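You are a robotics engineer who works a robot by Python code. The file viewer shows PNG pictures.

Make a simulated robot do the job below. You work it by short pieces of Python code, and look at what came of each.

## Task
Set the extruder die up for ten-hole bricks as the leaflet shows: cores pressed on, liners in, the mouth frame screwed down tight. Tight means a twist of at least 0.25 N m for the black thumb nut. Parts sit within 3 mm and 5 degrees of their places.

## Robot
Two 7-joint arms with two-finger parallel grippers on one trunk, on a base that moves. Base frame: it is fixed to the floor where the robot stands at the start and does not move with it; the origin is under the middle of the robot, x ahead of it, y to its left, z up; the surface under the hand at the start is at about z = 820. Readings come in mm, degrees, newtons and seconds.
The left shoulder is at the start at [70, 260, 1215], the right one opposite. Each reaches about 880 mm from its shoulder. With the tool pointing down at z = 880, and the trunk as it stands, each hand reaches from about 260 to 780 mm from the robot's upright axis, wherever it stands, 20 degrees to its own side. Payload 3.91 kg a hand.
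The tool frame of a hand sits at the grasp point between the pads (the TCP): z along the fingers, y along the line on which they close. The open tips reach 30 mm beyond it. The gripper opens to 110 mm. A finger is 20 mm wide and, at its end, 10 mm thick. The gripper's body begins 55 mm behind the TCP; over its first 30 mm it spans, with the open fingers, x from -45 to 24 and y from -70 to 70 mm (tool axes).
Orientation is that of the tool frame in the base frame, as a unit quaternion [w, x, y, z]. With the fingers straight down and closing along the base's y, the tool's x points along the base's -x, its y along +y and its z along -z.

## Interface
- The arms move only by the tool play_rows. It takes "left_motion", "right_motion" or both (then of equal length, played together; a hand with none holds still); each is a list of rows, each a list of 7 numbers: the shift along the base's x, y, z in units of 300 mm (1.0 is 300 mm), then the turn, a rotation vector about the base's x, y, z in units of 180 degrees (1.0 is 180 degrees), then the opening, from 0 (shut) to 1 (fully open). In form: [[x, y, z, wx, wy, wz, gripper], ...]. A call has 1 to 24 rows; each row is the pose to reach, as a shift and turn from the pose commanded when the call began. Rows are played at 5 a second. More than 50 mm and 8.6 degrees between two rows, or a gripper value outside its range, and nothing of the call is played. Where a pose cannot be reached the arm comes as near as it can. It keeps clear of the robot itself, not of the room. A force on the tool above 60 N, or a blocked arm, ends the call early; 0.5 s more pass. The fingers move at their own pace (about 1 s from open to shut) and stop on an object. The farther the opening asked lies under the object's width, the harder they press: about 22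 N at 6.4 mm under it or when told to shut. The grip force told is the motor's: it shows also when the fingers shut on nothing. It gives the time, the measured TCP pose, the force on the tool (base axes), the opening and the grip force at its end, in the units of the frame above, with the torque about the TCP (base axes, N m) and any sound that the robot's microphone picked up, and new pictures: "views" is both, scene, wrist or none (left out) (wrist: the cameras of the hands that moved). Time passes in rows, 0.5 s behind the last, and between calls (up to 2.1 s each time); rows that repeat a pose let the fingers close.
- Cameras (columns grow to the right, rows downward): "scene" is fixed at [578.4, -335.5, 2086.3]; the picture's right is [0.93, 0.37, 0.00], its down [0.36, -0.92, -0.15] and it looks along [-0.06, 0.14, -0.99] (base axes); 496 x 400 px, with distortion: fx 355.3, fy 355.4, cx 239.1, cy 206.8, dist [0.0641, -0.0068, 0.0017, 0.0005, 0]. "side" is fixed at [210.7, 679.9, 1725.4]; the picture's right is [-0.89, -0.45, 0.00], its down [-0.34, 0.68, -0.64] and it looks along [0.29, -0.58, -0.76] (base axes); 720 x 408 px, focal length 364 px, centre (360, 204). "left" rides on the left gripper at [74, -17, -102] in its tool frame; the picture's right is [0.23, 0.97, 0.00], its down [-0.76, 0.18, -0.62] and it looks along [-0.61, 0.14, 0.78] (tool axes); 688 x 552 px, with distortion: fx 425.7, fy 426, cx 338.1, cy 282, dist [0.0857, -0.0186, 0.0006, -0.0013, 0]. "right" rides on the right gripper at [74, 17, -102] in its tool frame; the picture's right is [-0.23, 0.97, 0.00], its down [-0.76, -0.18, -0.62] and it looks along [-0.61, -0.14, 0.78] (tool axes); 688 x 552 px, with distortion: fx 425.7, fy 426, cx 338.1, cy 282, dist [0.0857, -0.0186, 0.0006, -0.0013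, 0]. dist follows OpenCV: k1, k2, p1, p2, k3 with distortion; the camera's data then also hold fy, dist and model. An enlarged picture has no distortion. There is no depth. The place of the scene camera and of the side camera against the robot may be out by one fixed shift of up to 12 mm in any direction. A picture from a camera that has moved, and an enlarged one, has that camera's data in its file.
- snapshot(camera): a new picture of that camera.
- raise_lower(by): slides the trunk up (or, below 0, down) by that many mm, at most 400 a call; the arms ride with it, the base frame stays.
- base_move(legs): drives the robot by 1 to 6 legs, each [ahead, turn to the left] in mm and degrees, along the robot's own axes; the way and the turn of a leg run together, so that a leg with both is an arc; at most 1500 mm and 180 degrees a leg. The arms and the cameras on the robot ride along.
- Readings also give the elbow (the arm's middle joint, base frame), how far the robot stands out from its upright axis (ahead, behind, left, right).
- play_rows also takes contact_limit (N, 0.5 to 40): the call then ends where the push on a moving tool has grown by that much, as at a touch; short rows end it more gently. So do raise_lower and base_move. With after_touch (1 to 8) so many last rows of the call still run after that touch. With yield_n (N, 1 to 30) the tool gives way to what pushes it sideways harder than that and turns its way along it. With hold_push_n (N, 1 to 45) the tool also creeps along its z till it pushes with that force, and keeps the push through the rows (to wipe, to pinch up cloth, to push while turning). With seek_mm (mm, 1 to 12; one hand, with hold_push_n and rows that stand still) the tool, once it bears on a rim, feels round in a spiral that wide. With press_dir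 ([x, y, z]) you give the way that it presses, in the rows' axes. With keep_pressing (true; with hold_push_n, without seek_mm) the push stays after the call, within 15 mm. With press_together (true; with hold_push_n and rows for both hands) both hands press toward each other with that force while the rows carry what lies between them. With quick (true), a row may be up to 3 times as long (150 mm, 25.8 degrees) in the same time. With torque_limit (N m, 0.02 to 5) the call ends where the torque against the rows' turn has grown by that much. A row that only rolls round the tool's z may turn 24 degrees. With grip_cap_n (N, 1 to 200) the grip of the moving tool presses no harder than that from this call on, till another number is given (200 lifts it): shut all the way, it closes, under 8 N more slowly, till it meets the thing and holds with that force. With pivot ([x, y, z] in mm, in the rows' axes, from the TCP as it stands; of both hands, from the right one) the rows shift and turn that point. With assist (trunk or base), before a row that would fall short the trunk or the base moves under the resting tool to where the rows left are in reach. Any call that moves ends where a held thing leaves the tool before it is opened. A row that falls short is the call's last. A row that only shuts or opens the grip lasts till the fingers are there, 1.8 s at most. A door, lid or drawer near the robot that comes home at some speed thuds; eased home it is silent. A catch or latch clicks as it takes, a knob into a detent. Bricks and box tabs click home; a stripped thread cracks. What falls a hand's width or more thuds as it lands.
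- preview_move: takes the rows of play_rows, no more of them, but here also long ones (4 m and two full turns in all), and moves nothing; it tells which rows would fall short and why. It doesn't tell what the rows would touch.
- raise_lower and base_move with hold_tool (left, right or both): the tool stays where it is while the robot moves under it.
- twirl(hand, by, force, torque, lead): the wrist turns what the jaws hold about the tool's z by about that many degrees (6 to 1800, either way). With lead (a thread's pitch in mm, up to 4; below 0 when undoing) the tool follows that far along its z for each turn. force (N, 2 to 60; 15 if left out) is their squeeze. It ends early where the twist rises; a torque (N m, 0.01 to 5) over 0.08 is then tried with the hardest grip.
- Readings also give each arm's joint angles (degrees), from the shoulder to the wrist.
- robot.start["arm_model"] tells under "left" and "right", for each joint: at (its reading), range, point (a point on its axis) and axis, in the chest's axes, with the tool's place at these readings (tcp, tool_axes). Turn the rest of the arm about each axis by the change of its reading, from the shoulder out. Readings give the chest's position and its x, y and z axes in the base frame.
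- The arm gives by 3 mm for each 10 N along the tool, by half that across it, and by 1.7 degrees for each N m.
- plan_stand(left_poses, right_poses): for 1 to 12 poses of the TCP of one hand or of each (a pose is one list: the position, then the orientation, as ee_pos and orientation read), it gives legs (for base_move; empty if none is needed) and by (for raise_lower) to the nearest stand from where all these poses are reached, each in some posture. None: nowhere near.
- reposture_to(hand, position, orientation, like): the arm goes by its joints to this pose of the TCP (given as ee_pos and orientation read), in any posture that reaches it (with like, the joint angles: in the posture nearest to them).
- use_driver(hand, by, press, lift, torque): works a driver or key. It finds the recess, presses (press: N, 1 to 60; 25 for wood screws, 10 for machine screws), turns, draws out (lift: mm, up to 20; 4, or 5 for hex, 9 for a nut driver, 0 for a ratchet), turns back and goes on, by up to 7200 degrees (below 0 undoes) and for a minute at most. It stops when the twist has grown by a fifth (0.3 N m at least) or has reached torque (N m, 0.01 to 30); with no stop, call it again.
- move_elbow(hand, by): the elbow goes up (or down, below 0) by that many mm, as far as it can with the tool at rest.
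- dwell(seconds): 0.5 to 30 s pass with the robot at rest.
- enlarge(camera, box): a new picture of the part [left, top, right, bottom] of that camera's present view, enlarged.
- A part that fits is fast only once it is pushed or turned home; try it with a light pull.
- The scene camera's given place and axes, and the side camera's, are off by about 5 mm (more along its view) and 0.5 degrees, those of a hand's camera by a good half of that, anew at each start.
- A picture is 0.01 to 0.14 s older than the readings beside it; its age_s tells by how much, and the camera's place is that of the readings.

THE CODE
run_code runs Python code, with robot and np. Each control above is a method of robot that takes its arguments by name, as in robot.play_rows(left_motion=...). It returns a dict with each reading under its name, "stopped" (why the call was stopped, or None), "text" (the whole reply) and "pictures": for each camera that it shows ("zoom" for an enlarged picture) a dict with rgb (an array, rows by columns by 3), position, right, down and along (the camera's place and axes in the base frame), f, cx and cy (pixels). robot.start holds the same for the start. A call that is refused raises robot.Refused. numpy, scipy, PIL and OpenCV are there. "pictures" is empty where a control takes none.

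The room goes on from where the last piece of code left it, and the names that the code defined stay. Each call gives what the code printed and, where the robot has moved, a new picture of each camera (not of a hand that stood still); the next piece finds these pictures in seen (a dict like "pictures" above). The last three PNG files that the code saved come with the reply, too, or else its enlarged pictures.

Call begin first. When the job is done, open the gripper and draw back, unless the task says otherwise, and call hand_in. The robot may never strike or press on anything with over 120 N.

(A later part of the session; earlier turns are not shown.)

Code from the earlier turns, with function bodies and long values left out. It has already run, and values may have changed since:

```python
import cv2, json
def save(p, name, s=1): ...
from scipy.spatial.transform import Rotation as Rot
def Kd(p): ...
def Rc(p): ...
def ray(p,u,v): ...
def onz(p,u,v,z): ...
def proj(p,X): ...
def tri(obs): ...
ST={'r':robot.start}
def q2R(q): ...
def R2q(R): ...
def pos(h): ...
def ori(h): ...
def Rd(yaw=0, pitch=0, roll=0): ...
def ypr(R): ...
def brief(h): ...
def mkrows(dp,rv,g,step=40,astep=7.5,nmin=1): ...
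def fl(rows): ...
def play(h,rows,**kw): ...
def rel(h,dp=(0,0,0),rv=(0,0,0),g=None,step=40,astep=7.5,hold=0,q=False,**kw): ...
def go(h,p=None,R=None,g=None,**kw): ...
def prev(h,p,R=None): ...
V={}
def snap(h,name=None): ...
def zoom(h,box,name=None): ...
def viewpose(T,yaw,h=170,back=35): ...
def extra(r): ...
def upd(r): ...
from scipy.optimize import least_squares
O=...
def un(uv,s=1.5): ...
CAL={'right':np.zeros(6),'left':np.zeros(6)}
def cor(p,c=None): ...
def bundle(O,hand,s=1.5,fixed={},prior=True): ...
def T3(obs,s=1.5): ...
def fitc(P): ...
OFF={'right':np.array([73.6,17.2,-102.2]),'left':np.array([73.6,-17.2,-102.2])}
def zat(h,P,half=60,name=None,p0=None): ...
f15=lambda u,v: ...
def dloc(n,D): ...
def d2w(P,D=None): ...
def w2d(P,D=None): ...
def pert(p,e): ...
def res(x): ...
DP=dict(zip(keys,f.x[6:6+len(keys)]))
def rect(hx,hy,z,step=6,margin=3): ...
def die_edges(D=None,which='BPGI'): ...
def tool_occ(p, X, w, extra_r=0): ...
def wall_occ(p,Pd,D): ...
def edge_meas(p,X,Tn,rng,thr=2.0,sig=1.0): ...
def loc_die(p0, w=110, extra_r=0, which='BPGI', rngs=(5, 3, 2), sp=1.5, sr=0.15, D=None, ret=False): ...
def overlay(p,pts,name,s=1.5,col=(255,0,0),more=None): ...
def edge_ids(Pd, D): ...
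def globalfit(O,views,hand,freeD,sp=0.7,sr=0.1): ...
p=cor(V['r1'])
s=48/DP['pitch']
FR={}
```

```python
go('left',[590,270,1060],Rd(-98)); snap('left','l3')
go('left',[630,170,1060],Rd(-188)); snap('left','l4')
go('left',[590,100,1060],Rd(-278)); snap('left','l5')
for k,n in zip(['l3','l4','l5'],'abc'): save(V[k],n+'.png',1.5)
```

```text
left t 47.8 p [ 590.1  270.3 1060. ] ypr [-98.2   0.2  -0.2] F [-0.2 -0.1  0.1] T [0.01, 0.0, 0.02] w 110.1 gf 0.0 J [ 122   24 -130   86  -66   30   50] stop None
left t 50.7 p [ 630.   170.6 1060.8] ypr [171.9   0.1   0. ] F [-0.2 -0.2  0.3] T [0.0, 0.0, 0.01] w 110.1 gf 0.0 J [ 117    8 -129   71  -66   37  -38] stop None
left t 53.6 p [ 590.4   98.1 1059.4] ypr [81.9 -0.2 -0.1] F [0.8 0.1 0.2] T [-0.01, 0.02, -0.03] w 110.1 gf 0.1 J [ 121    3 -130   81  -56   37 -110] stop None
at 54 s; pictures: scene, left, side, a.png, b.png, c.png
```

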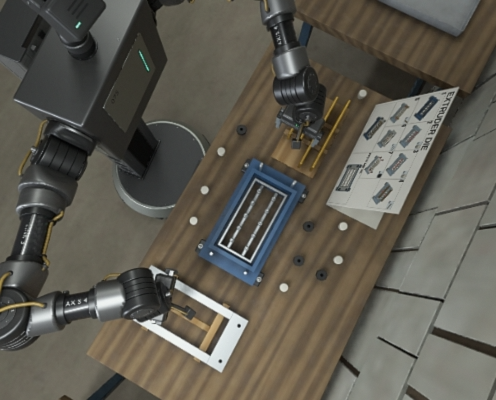

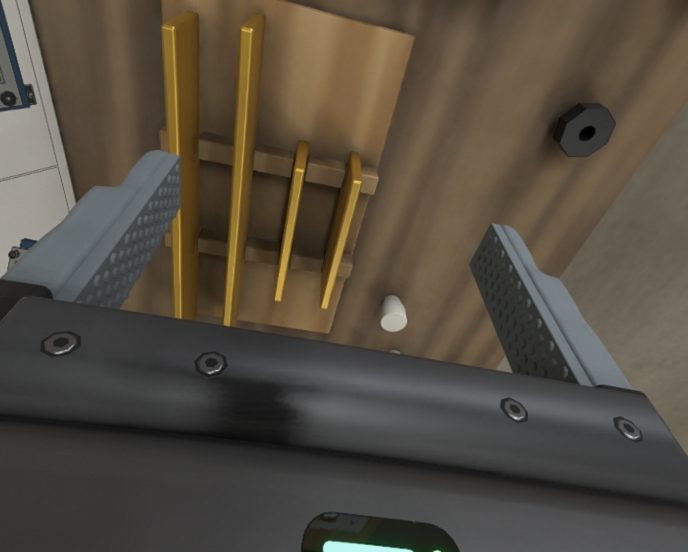

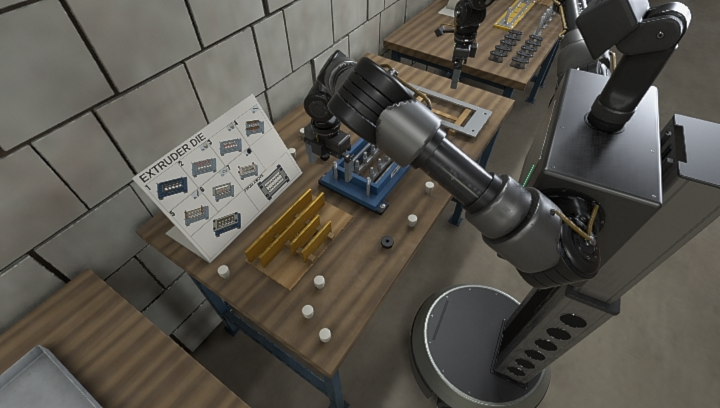

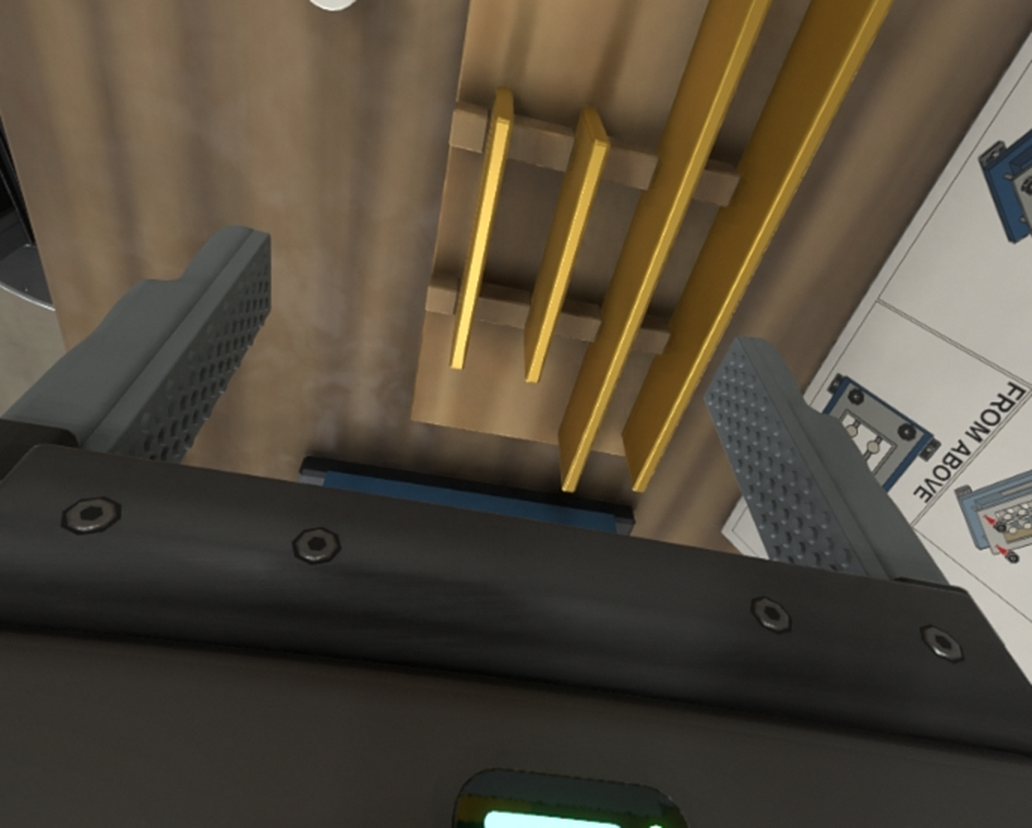

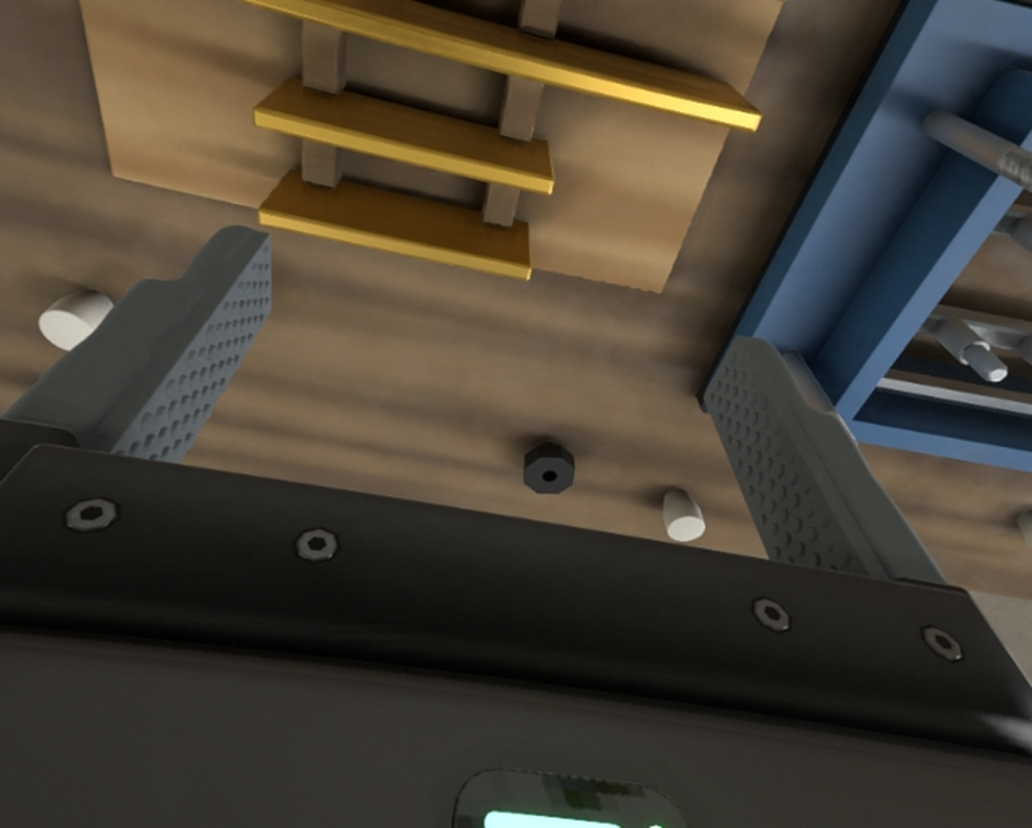

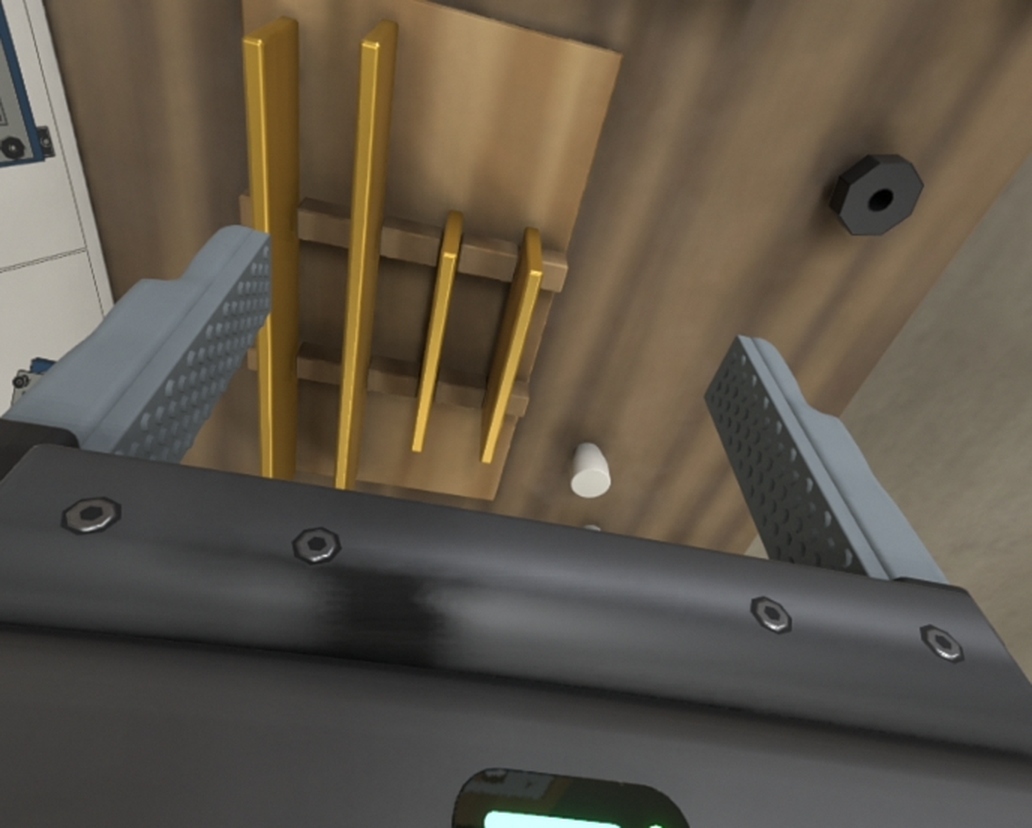

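```python
go('left',[550,-110,1060],Rd(-270)); snap('left','l6')
go('left',[580,-100,1050],Rd(-188)); snap('left','l7')
go('left',[560,-60,1050],Rd(-98)); snap('left','l8')
go('left',[560,-90,1050],Rd(-98,-22)); snap('left','l9')
go('left',[510,-110,1050],Rd(-30)); snap('left','l10')
for k in ['l6','l7','l8','l9','l10']:
    q,e=loc_die(V[k],rngs=(7,4,2),sp=3,sr=0.4); print(k,np.round(e,2).tolist(),q['inl'])
    if k in('l7','l8','l10'): overlay(q,d2w(q['Pd']),k+'.png')
```

```text
! left hand out of reach, approached as far as the arm can: row 6 (row 6: the arm would meet the robot's body; short by 17.0 mm and 1.0 degrees)
left t 55.3 p [ 553.5  -91.  1059.6] ypr [89.4 -0.1  0.2] F [-0.2  0.   0.2] T [-0.01, -0.01, -0.01] w 110.1 gf 0.1 J [ 118  -22 -126   59  -61   46  -96] stop None
   ! left hand out of reach, approached as far as the arm can: row 4 (row 4: the arm would meet the robot's body; short by 2.0 mm and 6.0 degrees)
left t 56.5 p [ 560.8  -93.4 1056.5] ypr [110.9   0.1   0.2] F [-0.4 -0.4 -0.2] T [0.04, 0.05, -0.01] w 110.1 gf 0.0 J [ 113  -23 -119   51  -73   41  -85] stop None
left t 61.1 p [ 558.8  -59.6 1049.5] ypr [-98.  -0.   0.] F [-0.3  0.  -0.2] T [0.01, 0.01, -0.01] w 110.1 gf 0.1 J [ 113  -16 -116   62  -72   35   70] stop None
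   ! left hand out of reach, approached as far as the arm can: row 2 (row 2: joint 2 at its end (1 is at the shoulder); short by 13.0 mm and 9.0 degrees)
left t 62.2 p [ 559.1  -67.  1048.5] ypr [-97.8  -5.5   0.1] F [-0.6  0.7  0.1] T [0.01, 0.01, 0.0] w 110.1 gf 0.0 J [ 114  -22 -122   55  -75   40   67] stop None
left t 64.8 p [ 509.6 -111.2 1051.4] ypr [-30.   -0.2   0.2] F [0.  0.5 0.4] T [0.0, -0.02, -0.01] w 110.1 gf 0.0 J [ 114  -20 -110   65  -74   32  145] stop None
l6 [0.52, -4.51, 6.21, 0.54, 0.03, -0.11] (203, 205, 538)
l7 [2.42, -4.71, 4.38, 0.47, 0.23, -0.23] (192, 200, 546)
l8 [0.49, 4.4, 6.08, -0.26, 0.1, -0.01] (313, 322, 361)
l9 [1.04, 4.48, 5.42, -0.34, 0.12, -0.12] (291, 296, 319)
l10 [-5.94, 2.58, 3.56, -0.12, -0.46, -0.1] (344, 352, 407)
at 65 s; pictures: scene, left, side, l7.png, l8.png, l10.png
```

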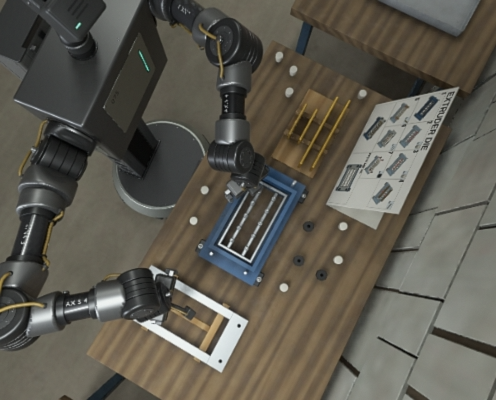

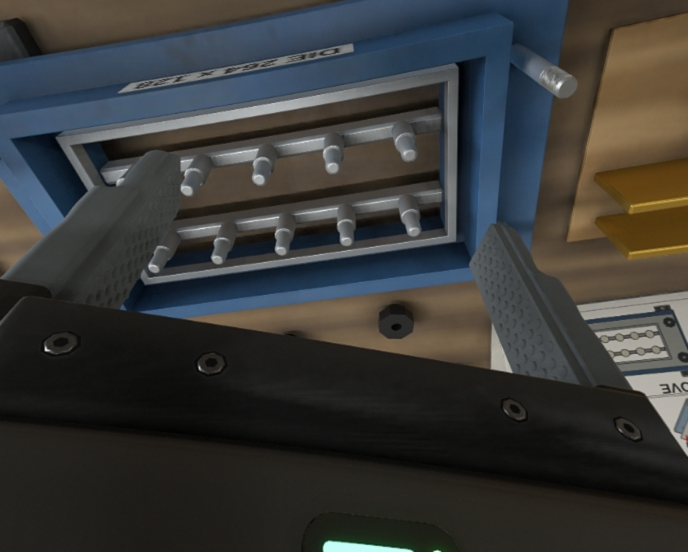

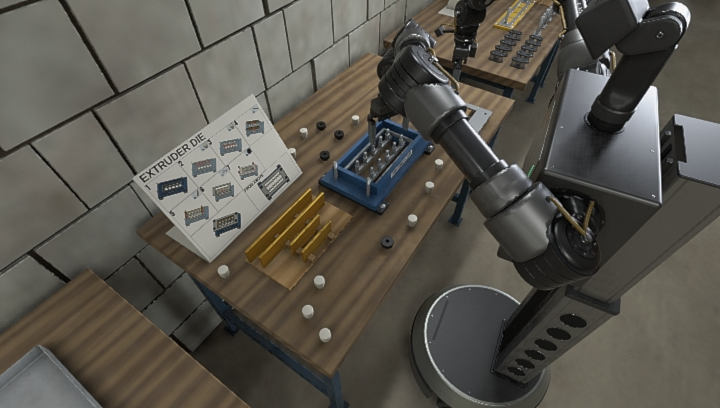

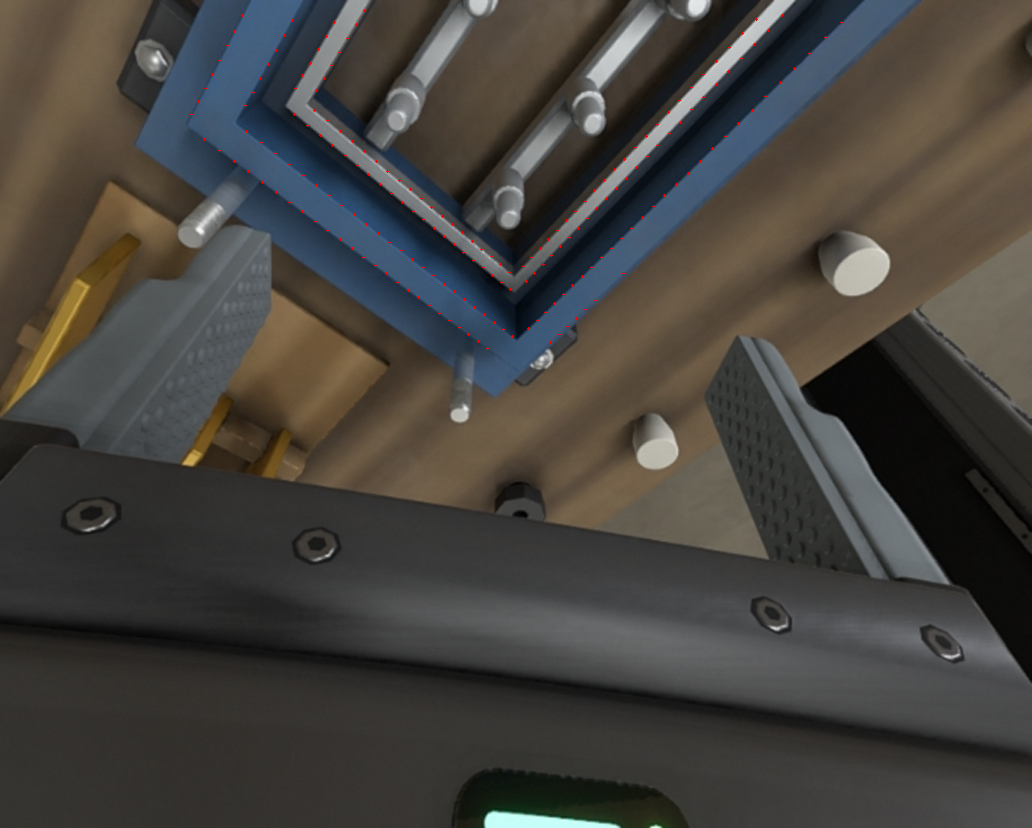

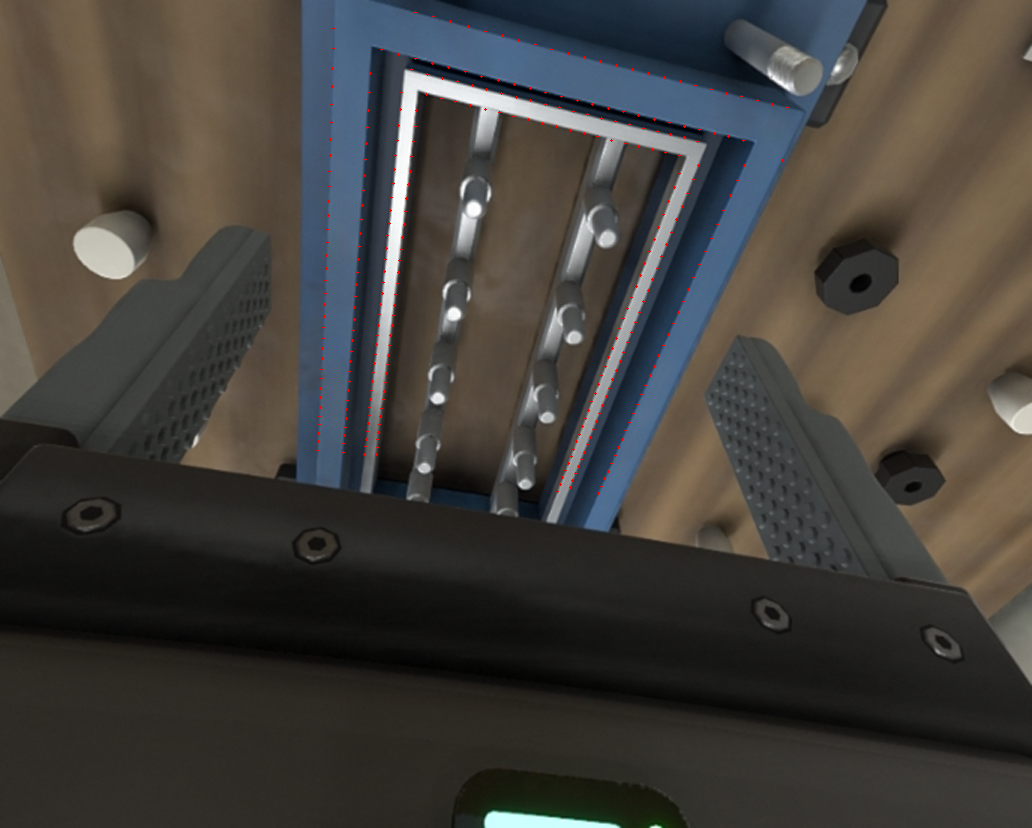

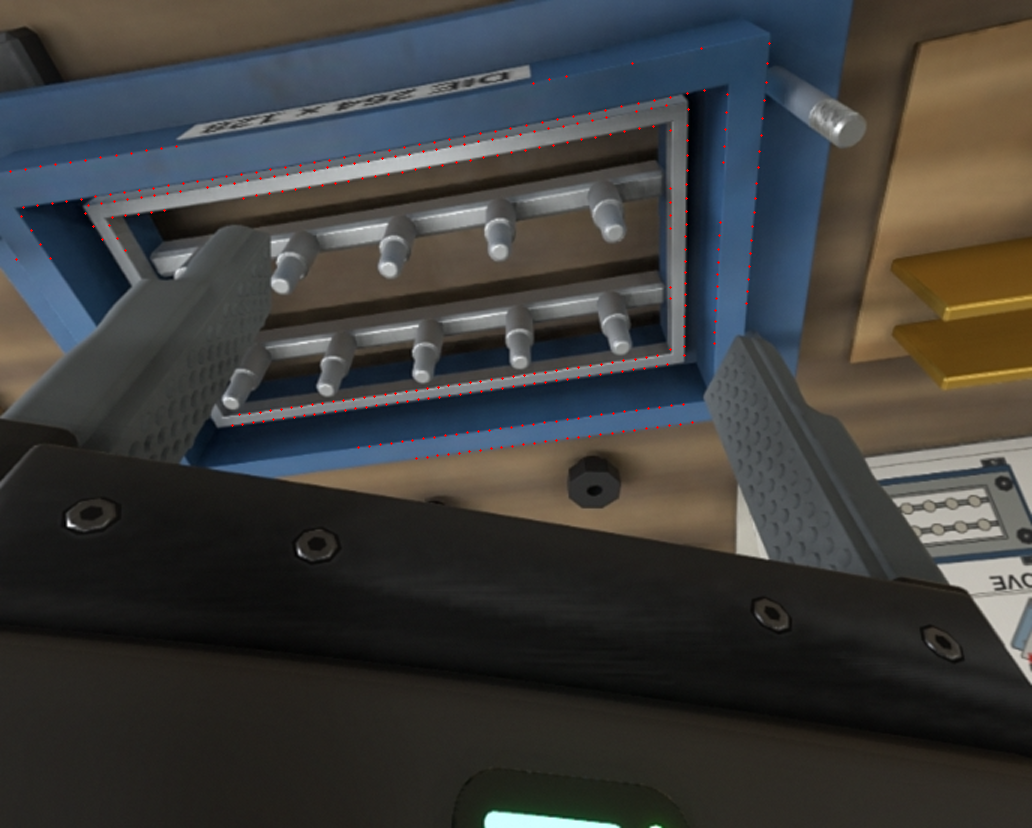

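```python
es=[]
for k in ['l6','l7','l8','l9','l10']:
    q,e=loc_die(V[k],rngs=(7,4,2),sp=3,sr=0.4); Ri=V[k]['tR'].inv(); es.append(np.r_[Ri.apply(e[:3]),Ri.apply(e[3:])])
print(np.round(es,2).tolist()); CAL['left']=np.mean(es,0)
OL={'l7':dict(F4=(397,120),N4=(508,219),N3=(592,123),Sfl=(190,235),Snl=(459,415)),
'l8':dict(N4=(473,208),N3=(454,313),N2=(437,398),N1=(424,468),F4=(607,238),F3=(574,338),F2=(548,417),F1=(526,483),Sfl=(808,76)),
'l10':dict(N4=(614,233),N3=(499,253),N2=(389,270),N1=(280,287),F4=(621,346),F3=(519,362),F2=(421,376),F1=(326,390),F0=(231,403),Snl=(851,131))}
globalfit(OL,['l6','l7','l8','l9','l10'],'left',[])
p=cor(V['l3'])
for uv,y in [((180.5,156),-55),((180.5,207),-55),((493.5,224),55),((470.5,265),55)]:
    o,w=ray(p,*uv); o=p['tR'].inv().apply(o-p['tp']); w=p['tR'].inv().apply(w); print(o+w*(y-o[1])/w[1], o+w*(30-o[2])/w[2])
LN={}
LN['s1r']=T3(dict(l3=(457,367),l4=(528,274),l5=(535,272),l1=(396,177)))
LN['s1l']=T3(dict(l3=(504,122),l4=(261,217),l5=(486,461),l1=(635,263)))
LN['s2r']=T3(dict(l3=(533,380),l4=(552,185),l5=(449,256),l1=(376,256)))
LN['s2l']=T3(dict(l3=(602,142),l4=(257,117),l5=(417,450),l1=(600,329)))
LN['l1r']=T3(dict(l3=(568,490),l4=(757,122),l5=(371,43),l2=(190,185)))
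LN['l1l']=T3(dict(l1=(682,423),l2=(633,443)))
LN['l2r']=T3(dict(l3=(638,490),l5=(253,41)))
LN['l2l']=T3(dict(l1=(661,474),l2=(600,490)))
print('cores')
T3(dict(l1=(757,110),l5=(591,481),l4=(66,326),l2=(772,166)))
T3(dict(l4=(686,527),l7=(657,454)))
print('nut'); T3(dict(l4=(549,476),l5=(881,200),l7=(521,516)))
for k,uv in [('l1',(757,110)),('l1',(941,111)),('l1',(709,497)),('l2',(918,214)),('l2',(631,521))]: print(onz(cor(V[k]),*un(uv),850))
for k in LN: print(k,w2d(LN[k]))
```

```text
[[4.52, -0.54, -6.21, -0.04, -0.54, 0.11], [5.26, -0.56, -4.39, -0.04, -0.52, 0.23], [4.43, -0.13, -6.08, 0.07, -0.27, 0.01], [5.08, 0.44, -4.95, 0.06, -0.36, 0.12], [6.44, -0.73, -3.55, -0.13, -0.45, 0.1]]
cal [4.94, -0.55, -4.89, -0.07, -0.4, 0.1] [0.59, 0.64, 0.5, 0.11, 0.1, 0.06]
{}
[[0.11, 0.63, 1.29, 0.11, -0.02, -0.01], [0.04, 0.15, -0.04, 0.02, -0.02, -0.02], [-0.16, -0.1, 0.36, 0.02, 0.0, 0.05], [0.27, 0.18, -0.11, 0.02, -0.01, -0.01], [-0.94, 0.49, -1.15, 0.05, 0.01, -0.01]]
[ 12.9 -55.   25.4] [ 10.6 -56.3  30. ]
[ -5.4 -55.   24.6] [ -8.8 -56.5  30. ]
[10.9 55.  27.8] [ 9.8 56.2 30. ]
[-8.6 55.  28.4] [-9.6 55.8 30. ]
[571.7 153.9 878.9] [0.6 1.  0.2 0.7]
[587.3 278.1 878.9] [0.5 1.7 0.7 1.1]
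[613.7 148.5 878.6] [0.6 2.  1.3 0.4]
[629.1 273.3 877.9] [0.2 2.  1.1 1.1]
[645.2  66.4 879. ] [0.9 1.3 0.8 0.1]
[676.9 341.6 882.9] [1. 1.]
[688.4  71.1 880. ] [0.4 0.4]
[721.7 346.1 881.9] [0.5 0.5]
cores
[515.6 332.8 857.4] [17.2 16.7 52.2 18.7]
[368.1  15.  851.3] [1.5 1.5]
nut
[403.  119.7 844. ] [1.5 0.4 1.2]
[513.4 317.4 850. ]
[496.8 401.5 850. ]
[763.5 406.6 850. ]
[496.8 400.1 850. ]
[762.8 405.4 850. ]
s1r [-32.9 327.4 878.9]
s1l [-33.5 452.6 878.9]
s2r [  9.4 327.5 878.6]
s2l [  8.5 453.2 877.9]
l1r [ 51.3 250.1 879. ]
l1l [ 47.2 527.1 882.9]
l2r [ 93.5 260.3 880. ]
l2l [ 91.  537.4 881.9]
at 65 s; pictures: none, as the robot has not moved
```

```python
for h in('left','right'):
    OFF[h]=np.mean([p['tR'].inv().apply(p['position']-p['tp']) for k,p in V.items() if p.get('hand')==h and k[0]!='z'],0); print(h,OFF[h])
def tcp_of(q):  # TCP as seen from a corrected picture
    h=q['hand']; return np.array(q['position'])-q['tR'].apply(OFF[h]+CAL[h][:3])
def fit_circle(q,C,r,rngs=(8,4,2),fz=False,fr=False,mask=None,thr=2.0,R=None):
    a=np.radians(np.arange(0,360,6.)); U=np.c_[np.cos(a),np.sin(a),0*a]; Tn=np.c_[-np.sin(a),np.cos(a),0*a]
    if R is not None: U=R.apply(U); Tn=R.apply(Tn)
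    if mask is not None: U=U[mask(U)];Tn=np.cross([0,0,1.] if R is None else R.apply([0,0,1.]),U)
    x=np.r_[C,r].astype(float); free=[0,1]+([2] if fz else [])+([3] if fr else [])
    sc=q['f']/425.7
    for rng in rngs:
        m,n,ok=edge_meas(q,x[:3]+x[3]*U,Tn,rng*sc,thr=thr/sc,sig=max(1.0,sc*0.5))
        def r_(y):
            z=x.copy(); z[free]=y; return ((proj(q,z[:3]+z[3]*U[ok])-m[ok])*n[ok]).sum(1)/(0.4*sc)
        f=least_squares(r_,x[free],loss='cauchy'); x[free]=f.x
    return x[:3],x[3],(int((np.abs(f.fun)<1.5).sum()),len(U)),x[:3]+x[3]*U
def blob_top(q,C,z):
    # centre of the brightest whitish patch near C
    uv=proj(q,C)[0]; rp=np.linalg.norm(proj(q,np.array(C)+13*np.array(q['right']))[0]-uv)
    img=cv2.GaussianBlur(q['rgb'],(0,0),1.2).astype(float); g=img.min(2); H,W=g.shape
    yy,xx=np.mgrid[:H,:W]; near=(xx-uv[0])**2+(yy-uv[1])**2<(2.6*rp)**2
    top=np.percentile(g[near],93); m=((g>top*0.9)&near).astype(np.uint8)
    n,lab,st,ce=cv2.connectedComponentsWithStats(m); i=1+st[1:,4].argmax()
    return onz(q,*ce[i],z)
ZC=851.; RC=13.2
def find_core(h,C,name='a.png'):
    C=np.array([C[0],C[1],ZC]); p=snap(h); q=cor(zat(h,C,70,p0=p))
    C0=blob_top(q,C,ZC); C1,r,inl,pts=fit_circle(q,C0,RC,rngs=(3,2,1.2),fr=True)
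    if name: overlay(q,pts,name,1.0)
    d=C1-tcp_of(q); print('core',C0,C1,round(r,2),inl,'rel',d)
    return C1,d
YW=DP['yaw']-90
go('left',[480,100,1060],Rd(-90),q=True); go('left',[440,300,1040],Rd(YW))
go('right',[375,-240,1000],Rd(YW),g=0.5)
go('right',[370,-240,930],Rd(YW))
C,d=find_core('right',[370,-252.6])
```

```text
left [  73.5  -17.1 -102.8]
right [  73.3   17.4 -102.6]
left t 68.5 p [ 437.3  299.2 1040.9] ypr [-97.1  -0.1  -0.3] F [0.  0.2 0.5] T [-0.01, 0.0, -0.04] w 110.1 gf 0.1 J [ 128   41 -126  125  -67   18   72] stop None
right t 71.2 p [ 375.8 -241.8  999.6] ypr [-97.4   0.1  -0.1] F [-0.4  0.6 -0.2] T [-0.01, -0.01, -0.04] w 54.8 gf 0.1 J [ 121   34 -123  140  -62    6  -73] stop None
right t 72.0 p [ 370.2 -238.7  931.8] ypr [-97.4   0.2  -0.1] F [-0.3 -0.8 -0.4] T [0.0, -0.05, 0.01] w 54.8 gf 0.1 J [ 111   32 -126  138  -60   -6  -73] stop None
core [ 372.4 -250.2  851. ] [ 372.4 -250.2  851. ] 13.38 (59, 60) rel [  4.6 -13.2 -80.9]
at 72 s; pictures: scene, right, left, side, a.png
```

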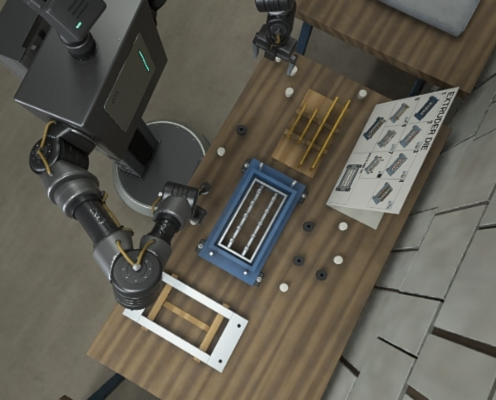

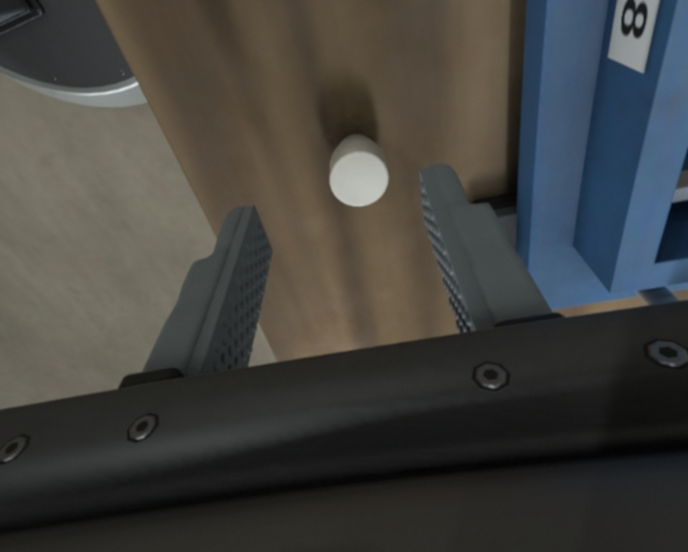

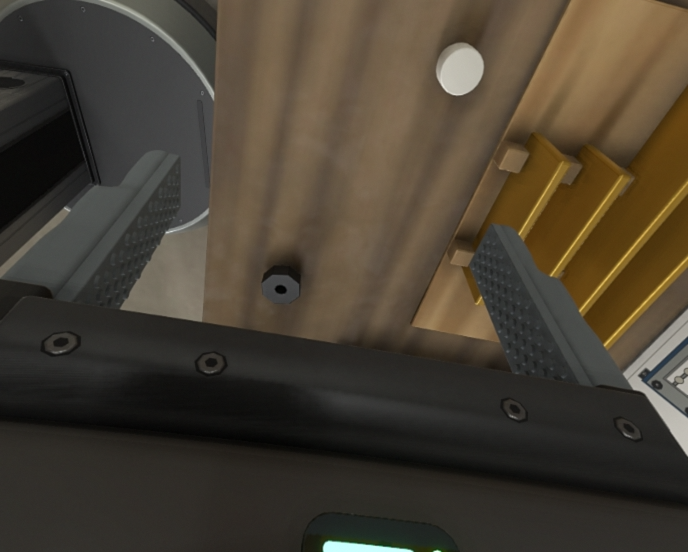

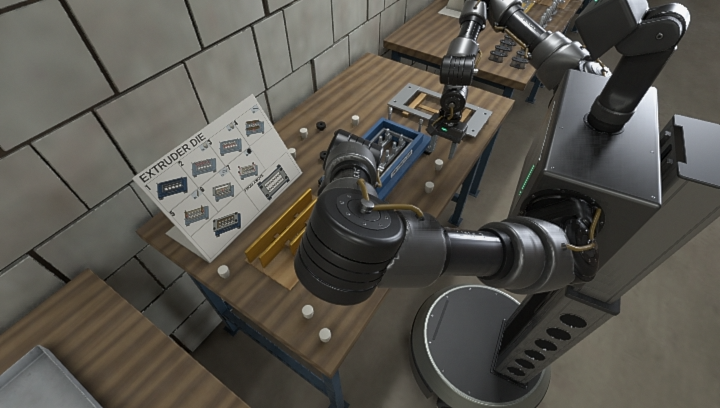

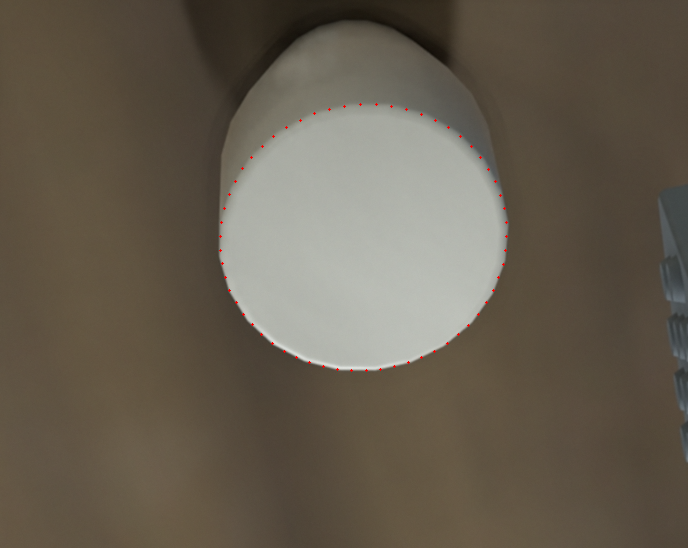

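```python
rel('right',(d[0],d[1],d[2]+50),g=0.42)
C,d=find_core('right',C,'a.png')
rel('right',(d[0],d[1],d[2]+15),step=15,contact_limit=8)
C2,d2=find_core('right',C,'b.png')
```

```text
right t 73.4 p [ 376.1 -252.6  900.2] ypr [-97.4   0.2   0. ] F [-0.3  0.1  1. ] T [0.0, 0.01, -0.03] w 45.6 gf 0.1 J [ 104   35 -126  134  -62  -10  -79] stop None
core [ 372.6 -249.4  851. ] [ 372.6 -249.4  851. ] 13.31 (58, 60) rel [ -1.7   1.8 -47.6]
right t 75.4 p [ 372.6 -251.3  868.3] ypr [-97.4   0.1   0.1] F [-0.6 -0.4  0.4] T [0.01, -0.03, -0.03] w 45.6 gf 0.1 J [  99   34 -126  132  -61  -15  -81] stop None
core [ 372.4 -252.6  851. ] [ 372.6 -251.1  851. ] 13.41 (55, 60) rel [  1.4  -0.5 -16. ]
at 75 s; pictures: scene, right, side, a.png, b.png
```

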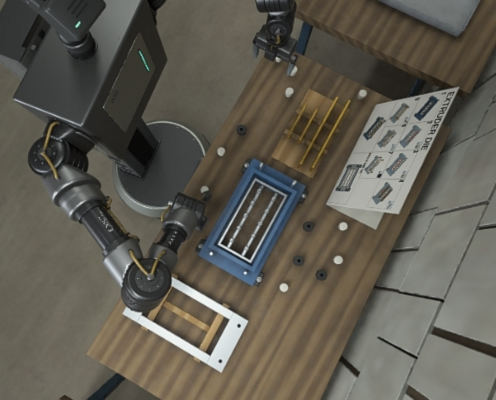

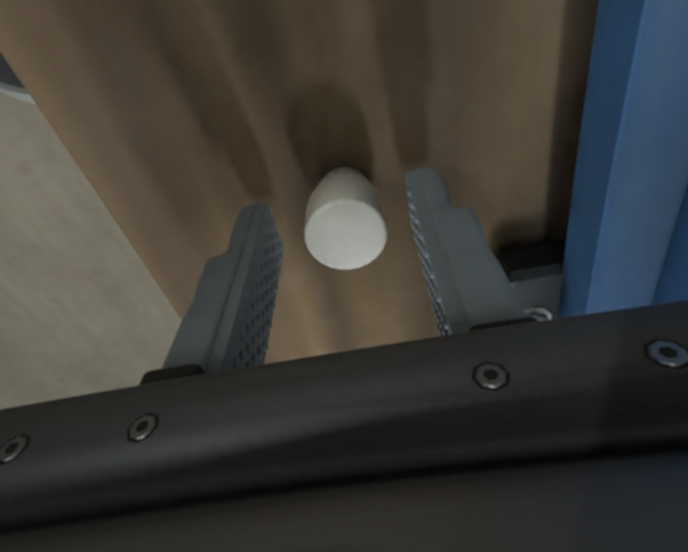

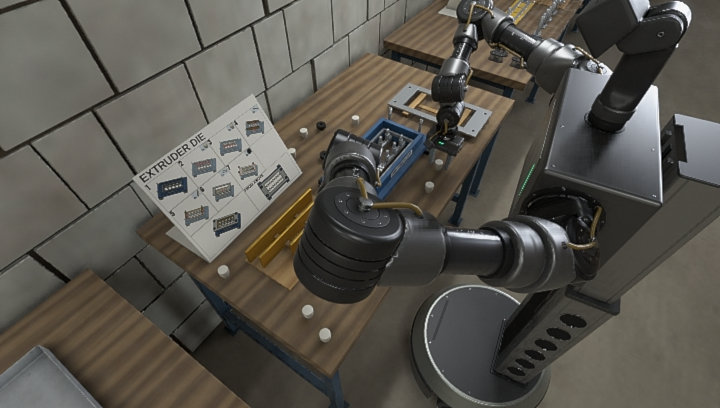

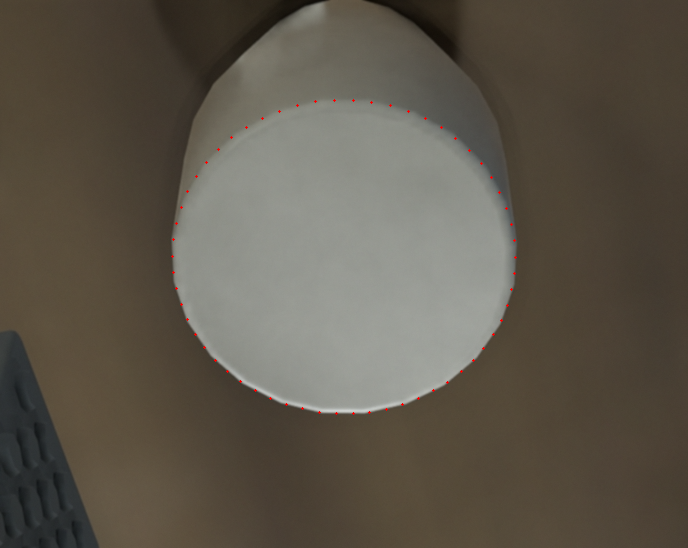

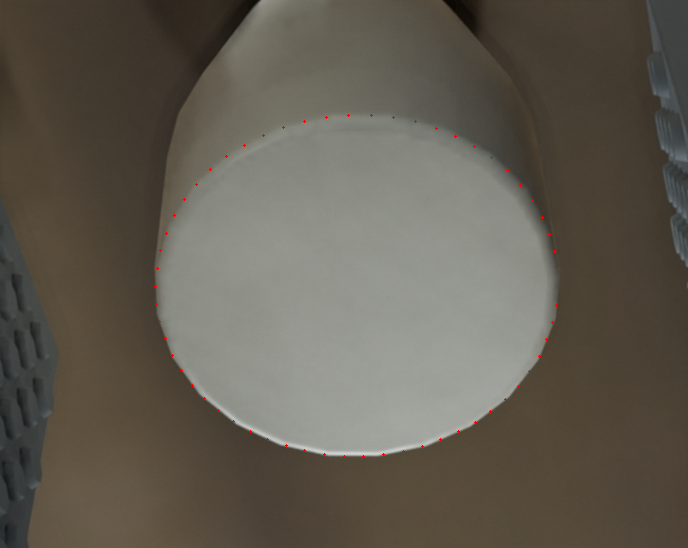

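```python
rel('right',(d2[0]*0.7,d2[1]*0.7,-1),q=True)
rel('right',g=0.0,hold=2)
rel('right',(0,0,30),step=15)
def held_core(h,name='a.png',zt=15):
    p=snap(h); q0=cor(p); t=tcp_of(q0); C=t+p['tR'].apply([0,0,zt])
    q=cor(zat(h,C+[0,0,-8],75,p0=p)); t=tcp_of(q); C=t+q['tR'].apply([0,0,zt])
    msk=lambda U: np.abs(q['tR'].inv().apply(U)[:,1])<0.93
    C1,r,inl,pts=fit_circle(q,C,13.37,rngs=(6,3,1.5),mask=msk)
    C1,r,inl,pts=fit_circle(q,C1,13.37,rngs=(1.5,1.2),fz=True,mask=msk)
    if name: overlay(q,pts,name,1.0)
    o=q['tR'].inv().apply(C1-t); print('held',np.round(o,2).tolist(),inl); return o,q,C1
o,q,C1=held_core('right')
```

```text
! left_mean force: [0.19, 0.1, -0.03]
   ! right_mean force: [0.26, 0.06, 0.37]
right t 77.0 p [ 373.3 -252.   865.7] ypr [-97.4   0.1   0.1] F [ 0.3 -0.1  1.1] T [-0.02, -0.02, 0.0] w 25.9 gf 21.7 J [  99   34 -126  132  -61  -15  -81] stop None
right t 77.8 p [ 374.3 -251.5  895.9] ypr [-97.4   0.2   0. ] F [ 1.2 -0.6 -0.3] T [0.01, 0.01, -0.02] w 25.9 gf 22.0 J [ 103   35 -125  135  -63  -11  -79] stop None
held [0.34, 0.48, 14.36] (41, 46)
at 78 s; pictures: scene, right, side, a.png
```

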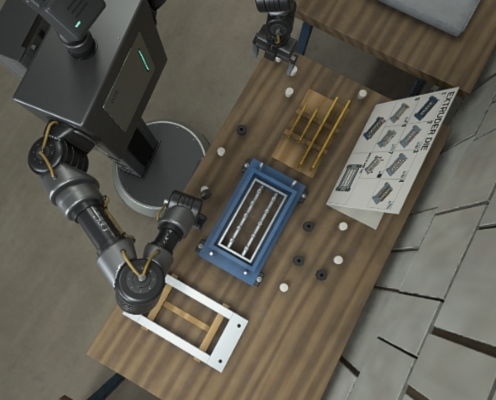

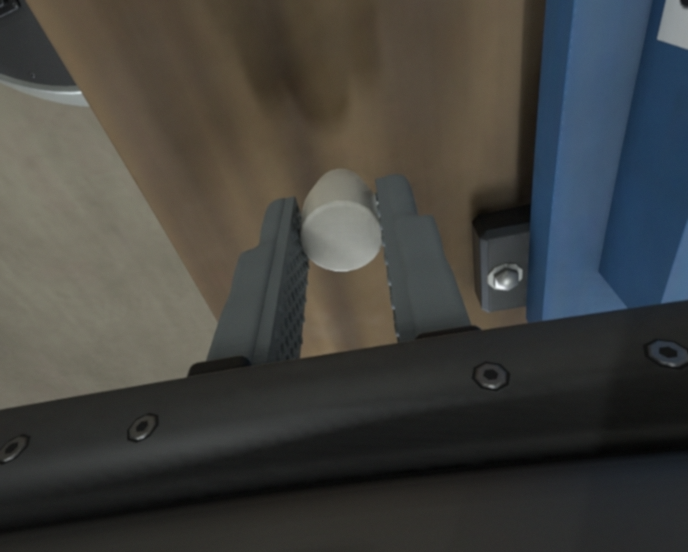

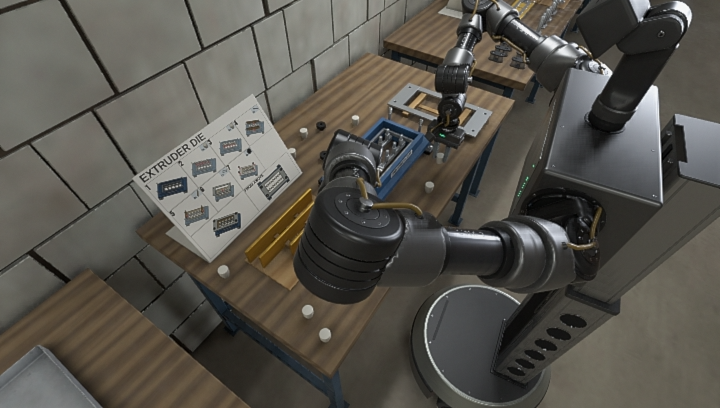

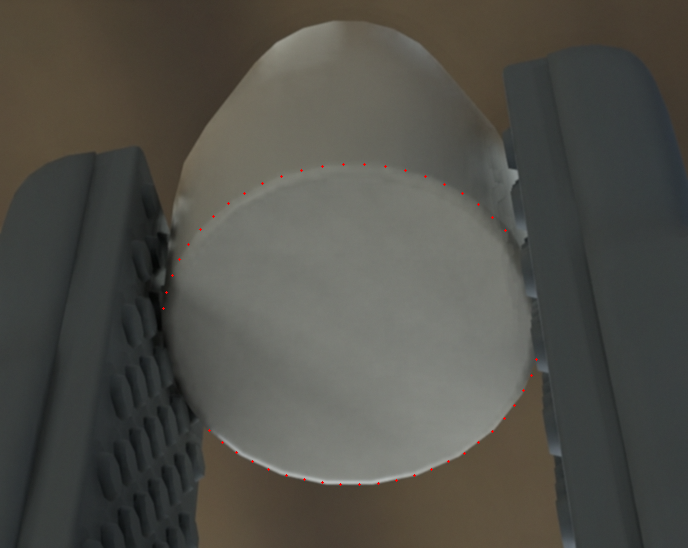

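```python
HC=32.
def pinw(n): return d2w(dloc(n,DP))
def die_rel(h,extra_r=16,name=None,which='BPGI'):
    p=snap(h); q,e=loc_die(p,w=ST['r'][h+'_width'],extra_r=extra_r,which=which,sp=1.0,sr=0.12)
    if name: overlay(q,d2w(q['Pd']),name,1.5,more=[([pinw(a+str(i)) for a in 'NF' for i in range(5)],(0,255,0))])
    Rt=Rot.from_rotvec(np.radians(e[3:]))*p['tR']; t=np.array(q['position'])-Rt.apply(OFF[h]+CAL[h][:3])
    print('  loc',np.round(e,2).tolist(),q['inl'],'tcp',t,'read',pos(h))
    return t,Rt,q
rel('right',(0,0,1000-pos('right')[2]),q=True)
P=pinw('F0'); go('right',[P[0],P[1],1000],Rd(YW),q=True)
go('right',[P[0],P[1],P[2]+7+HC+o[2]],Rd(YW),step=20)
t,Rt,q=die_rel('right',name='a.png')
b=t+Rt.apply(o+[0,0,HC]); print('core bottom - pin',b-P)
```

```text
right t 81.7 p [ 577.7 -275.   956.9] ypr [-97.5  -0.1   0.1] F [-0.5 -0.8 -0.1] T [-0.01, 0.04, 0.0] w 25.9 gf 21.9 J [ 110   28 -126   90  -63   17 -112] stop None
  loc [-1.92, -1.35, 0.66, -0.03, -0.3, 0.15] (124, 131, 457) tcp [ 576.  -275.7  956.9] read [ 577.7 -275.   956.9]
core bottom - pin [-0.5 -1.5  7.8]
at 82 s; pictures: scene, right, side, a.png
```

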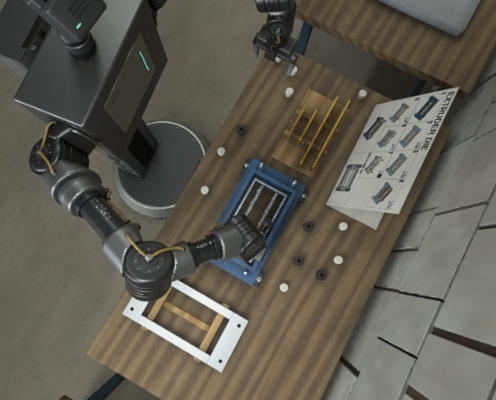

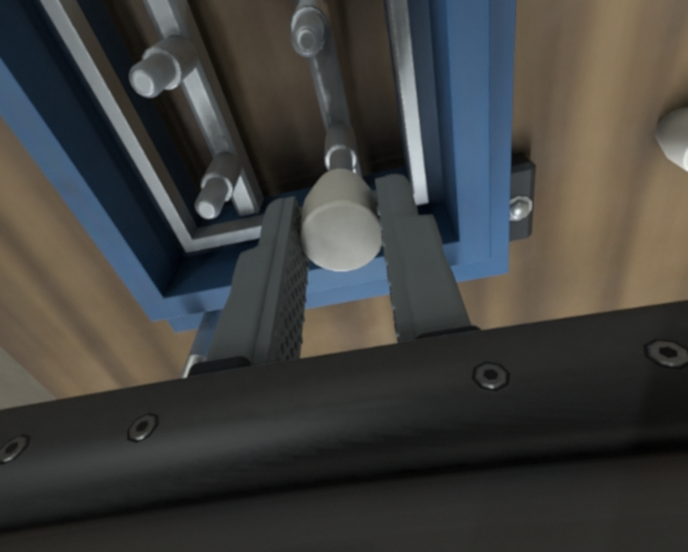

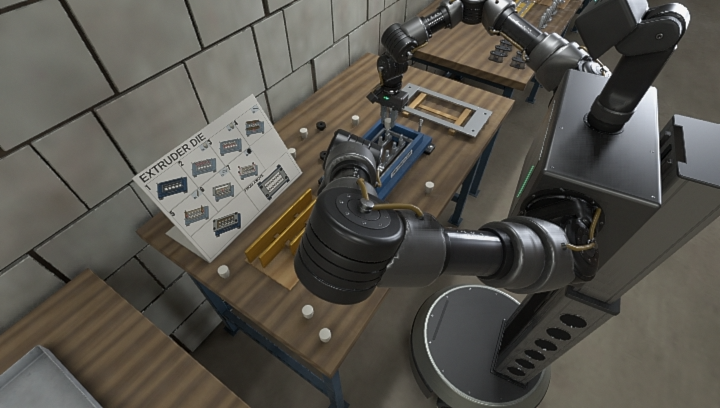

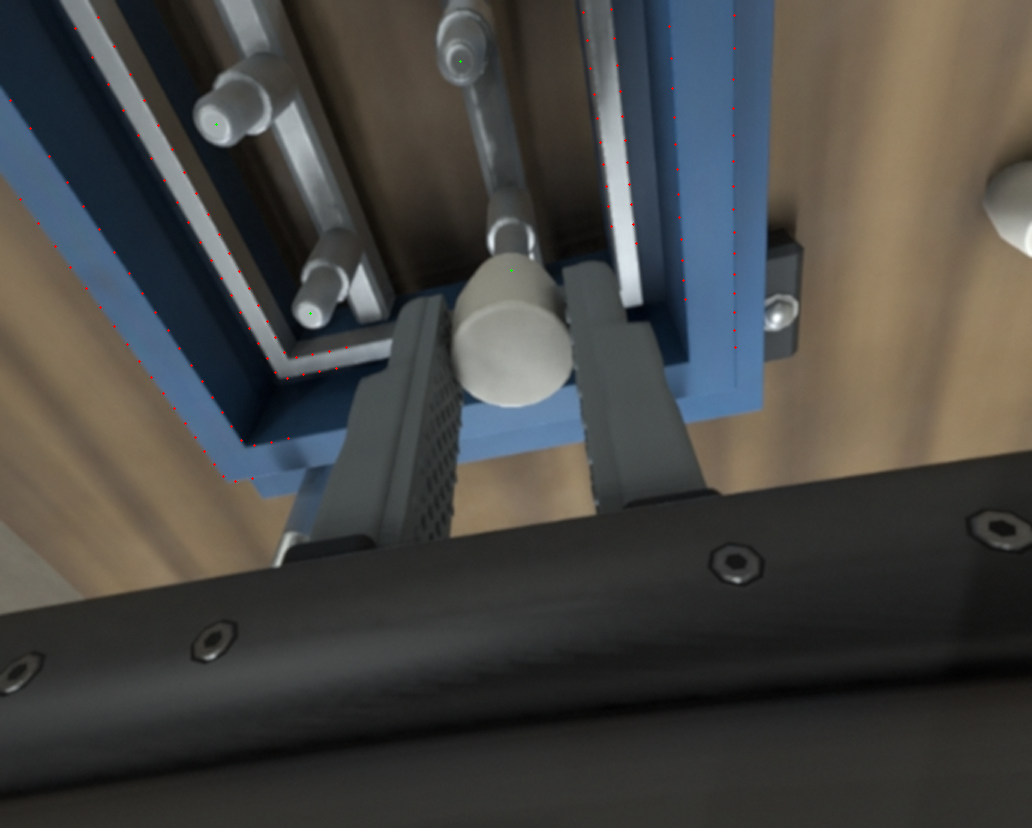

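```python
dd=P-b
rel('right',(dd[0],dd[1],-3),q=True)
t,Rt,q=die_rel('right'); b=t+Rt.apply(o+[0,0,HC]); print('core bottom - pin',b-P)
r=rel('right',(0,0,-(b[2]-DP['zs'])-2),step=3,contact_limit=5)
t,Rt,q=die_rel('right',name='a.png'); b=t+Rt.apply(o+[0,0,HC]); print('core bottom - pin',b-P)
```

```text
loc [-3.26, -1.43, 1.73, -0.03, -0.45, 0.06] (121, 124, 452) tcp [ 576.3 -274.   954.5] read [ 578.9 -273.1  953.5]
core bottom - pin [-0.1  0.2  5.5]
   ! heard: snap
   ! stopped in row 10 (right hand): the force on the tool changed by as much as was asked; the commanded pose now lies on the row's line, as far along as the tool got
right t 85.0 p [ 578.9 -273.5  929.1] ypr [-97.5  -0.    0.3] F [2.4 1.  1.4] T [0.0, 0.01, 0.0] w 25.9 gf 22.2 J [ 106   28 -127   89  -61   15 -112] stop stopped in row 10 (right hand): the force on the tool changed by as much as was asked; the commanded pose now lies on the row's line, as far along as the tool got
  loc [-0.86, -1.19, 1.55, -0.15, -0.28, 0.18] (101, 115, 455) tcp [ 576.7 -273.8  930.1] read [ 578.9 -273.5  929.1]
core bottom - pin [  0.3   0.1 -18.9]
at 85 s; pictures: scene, right, side, a.png
```

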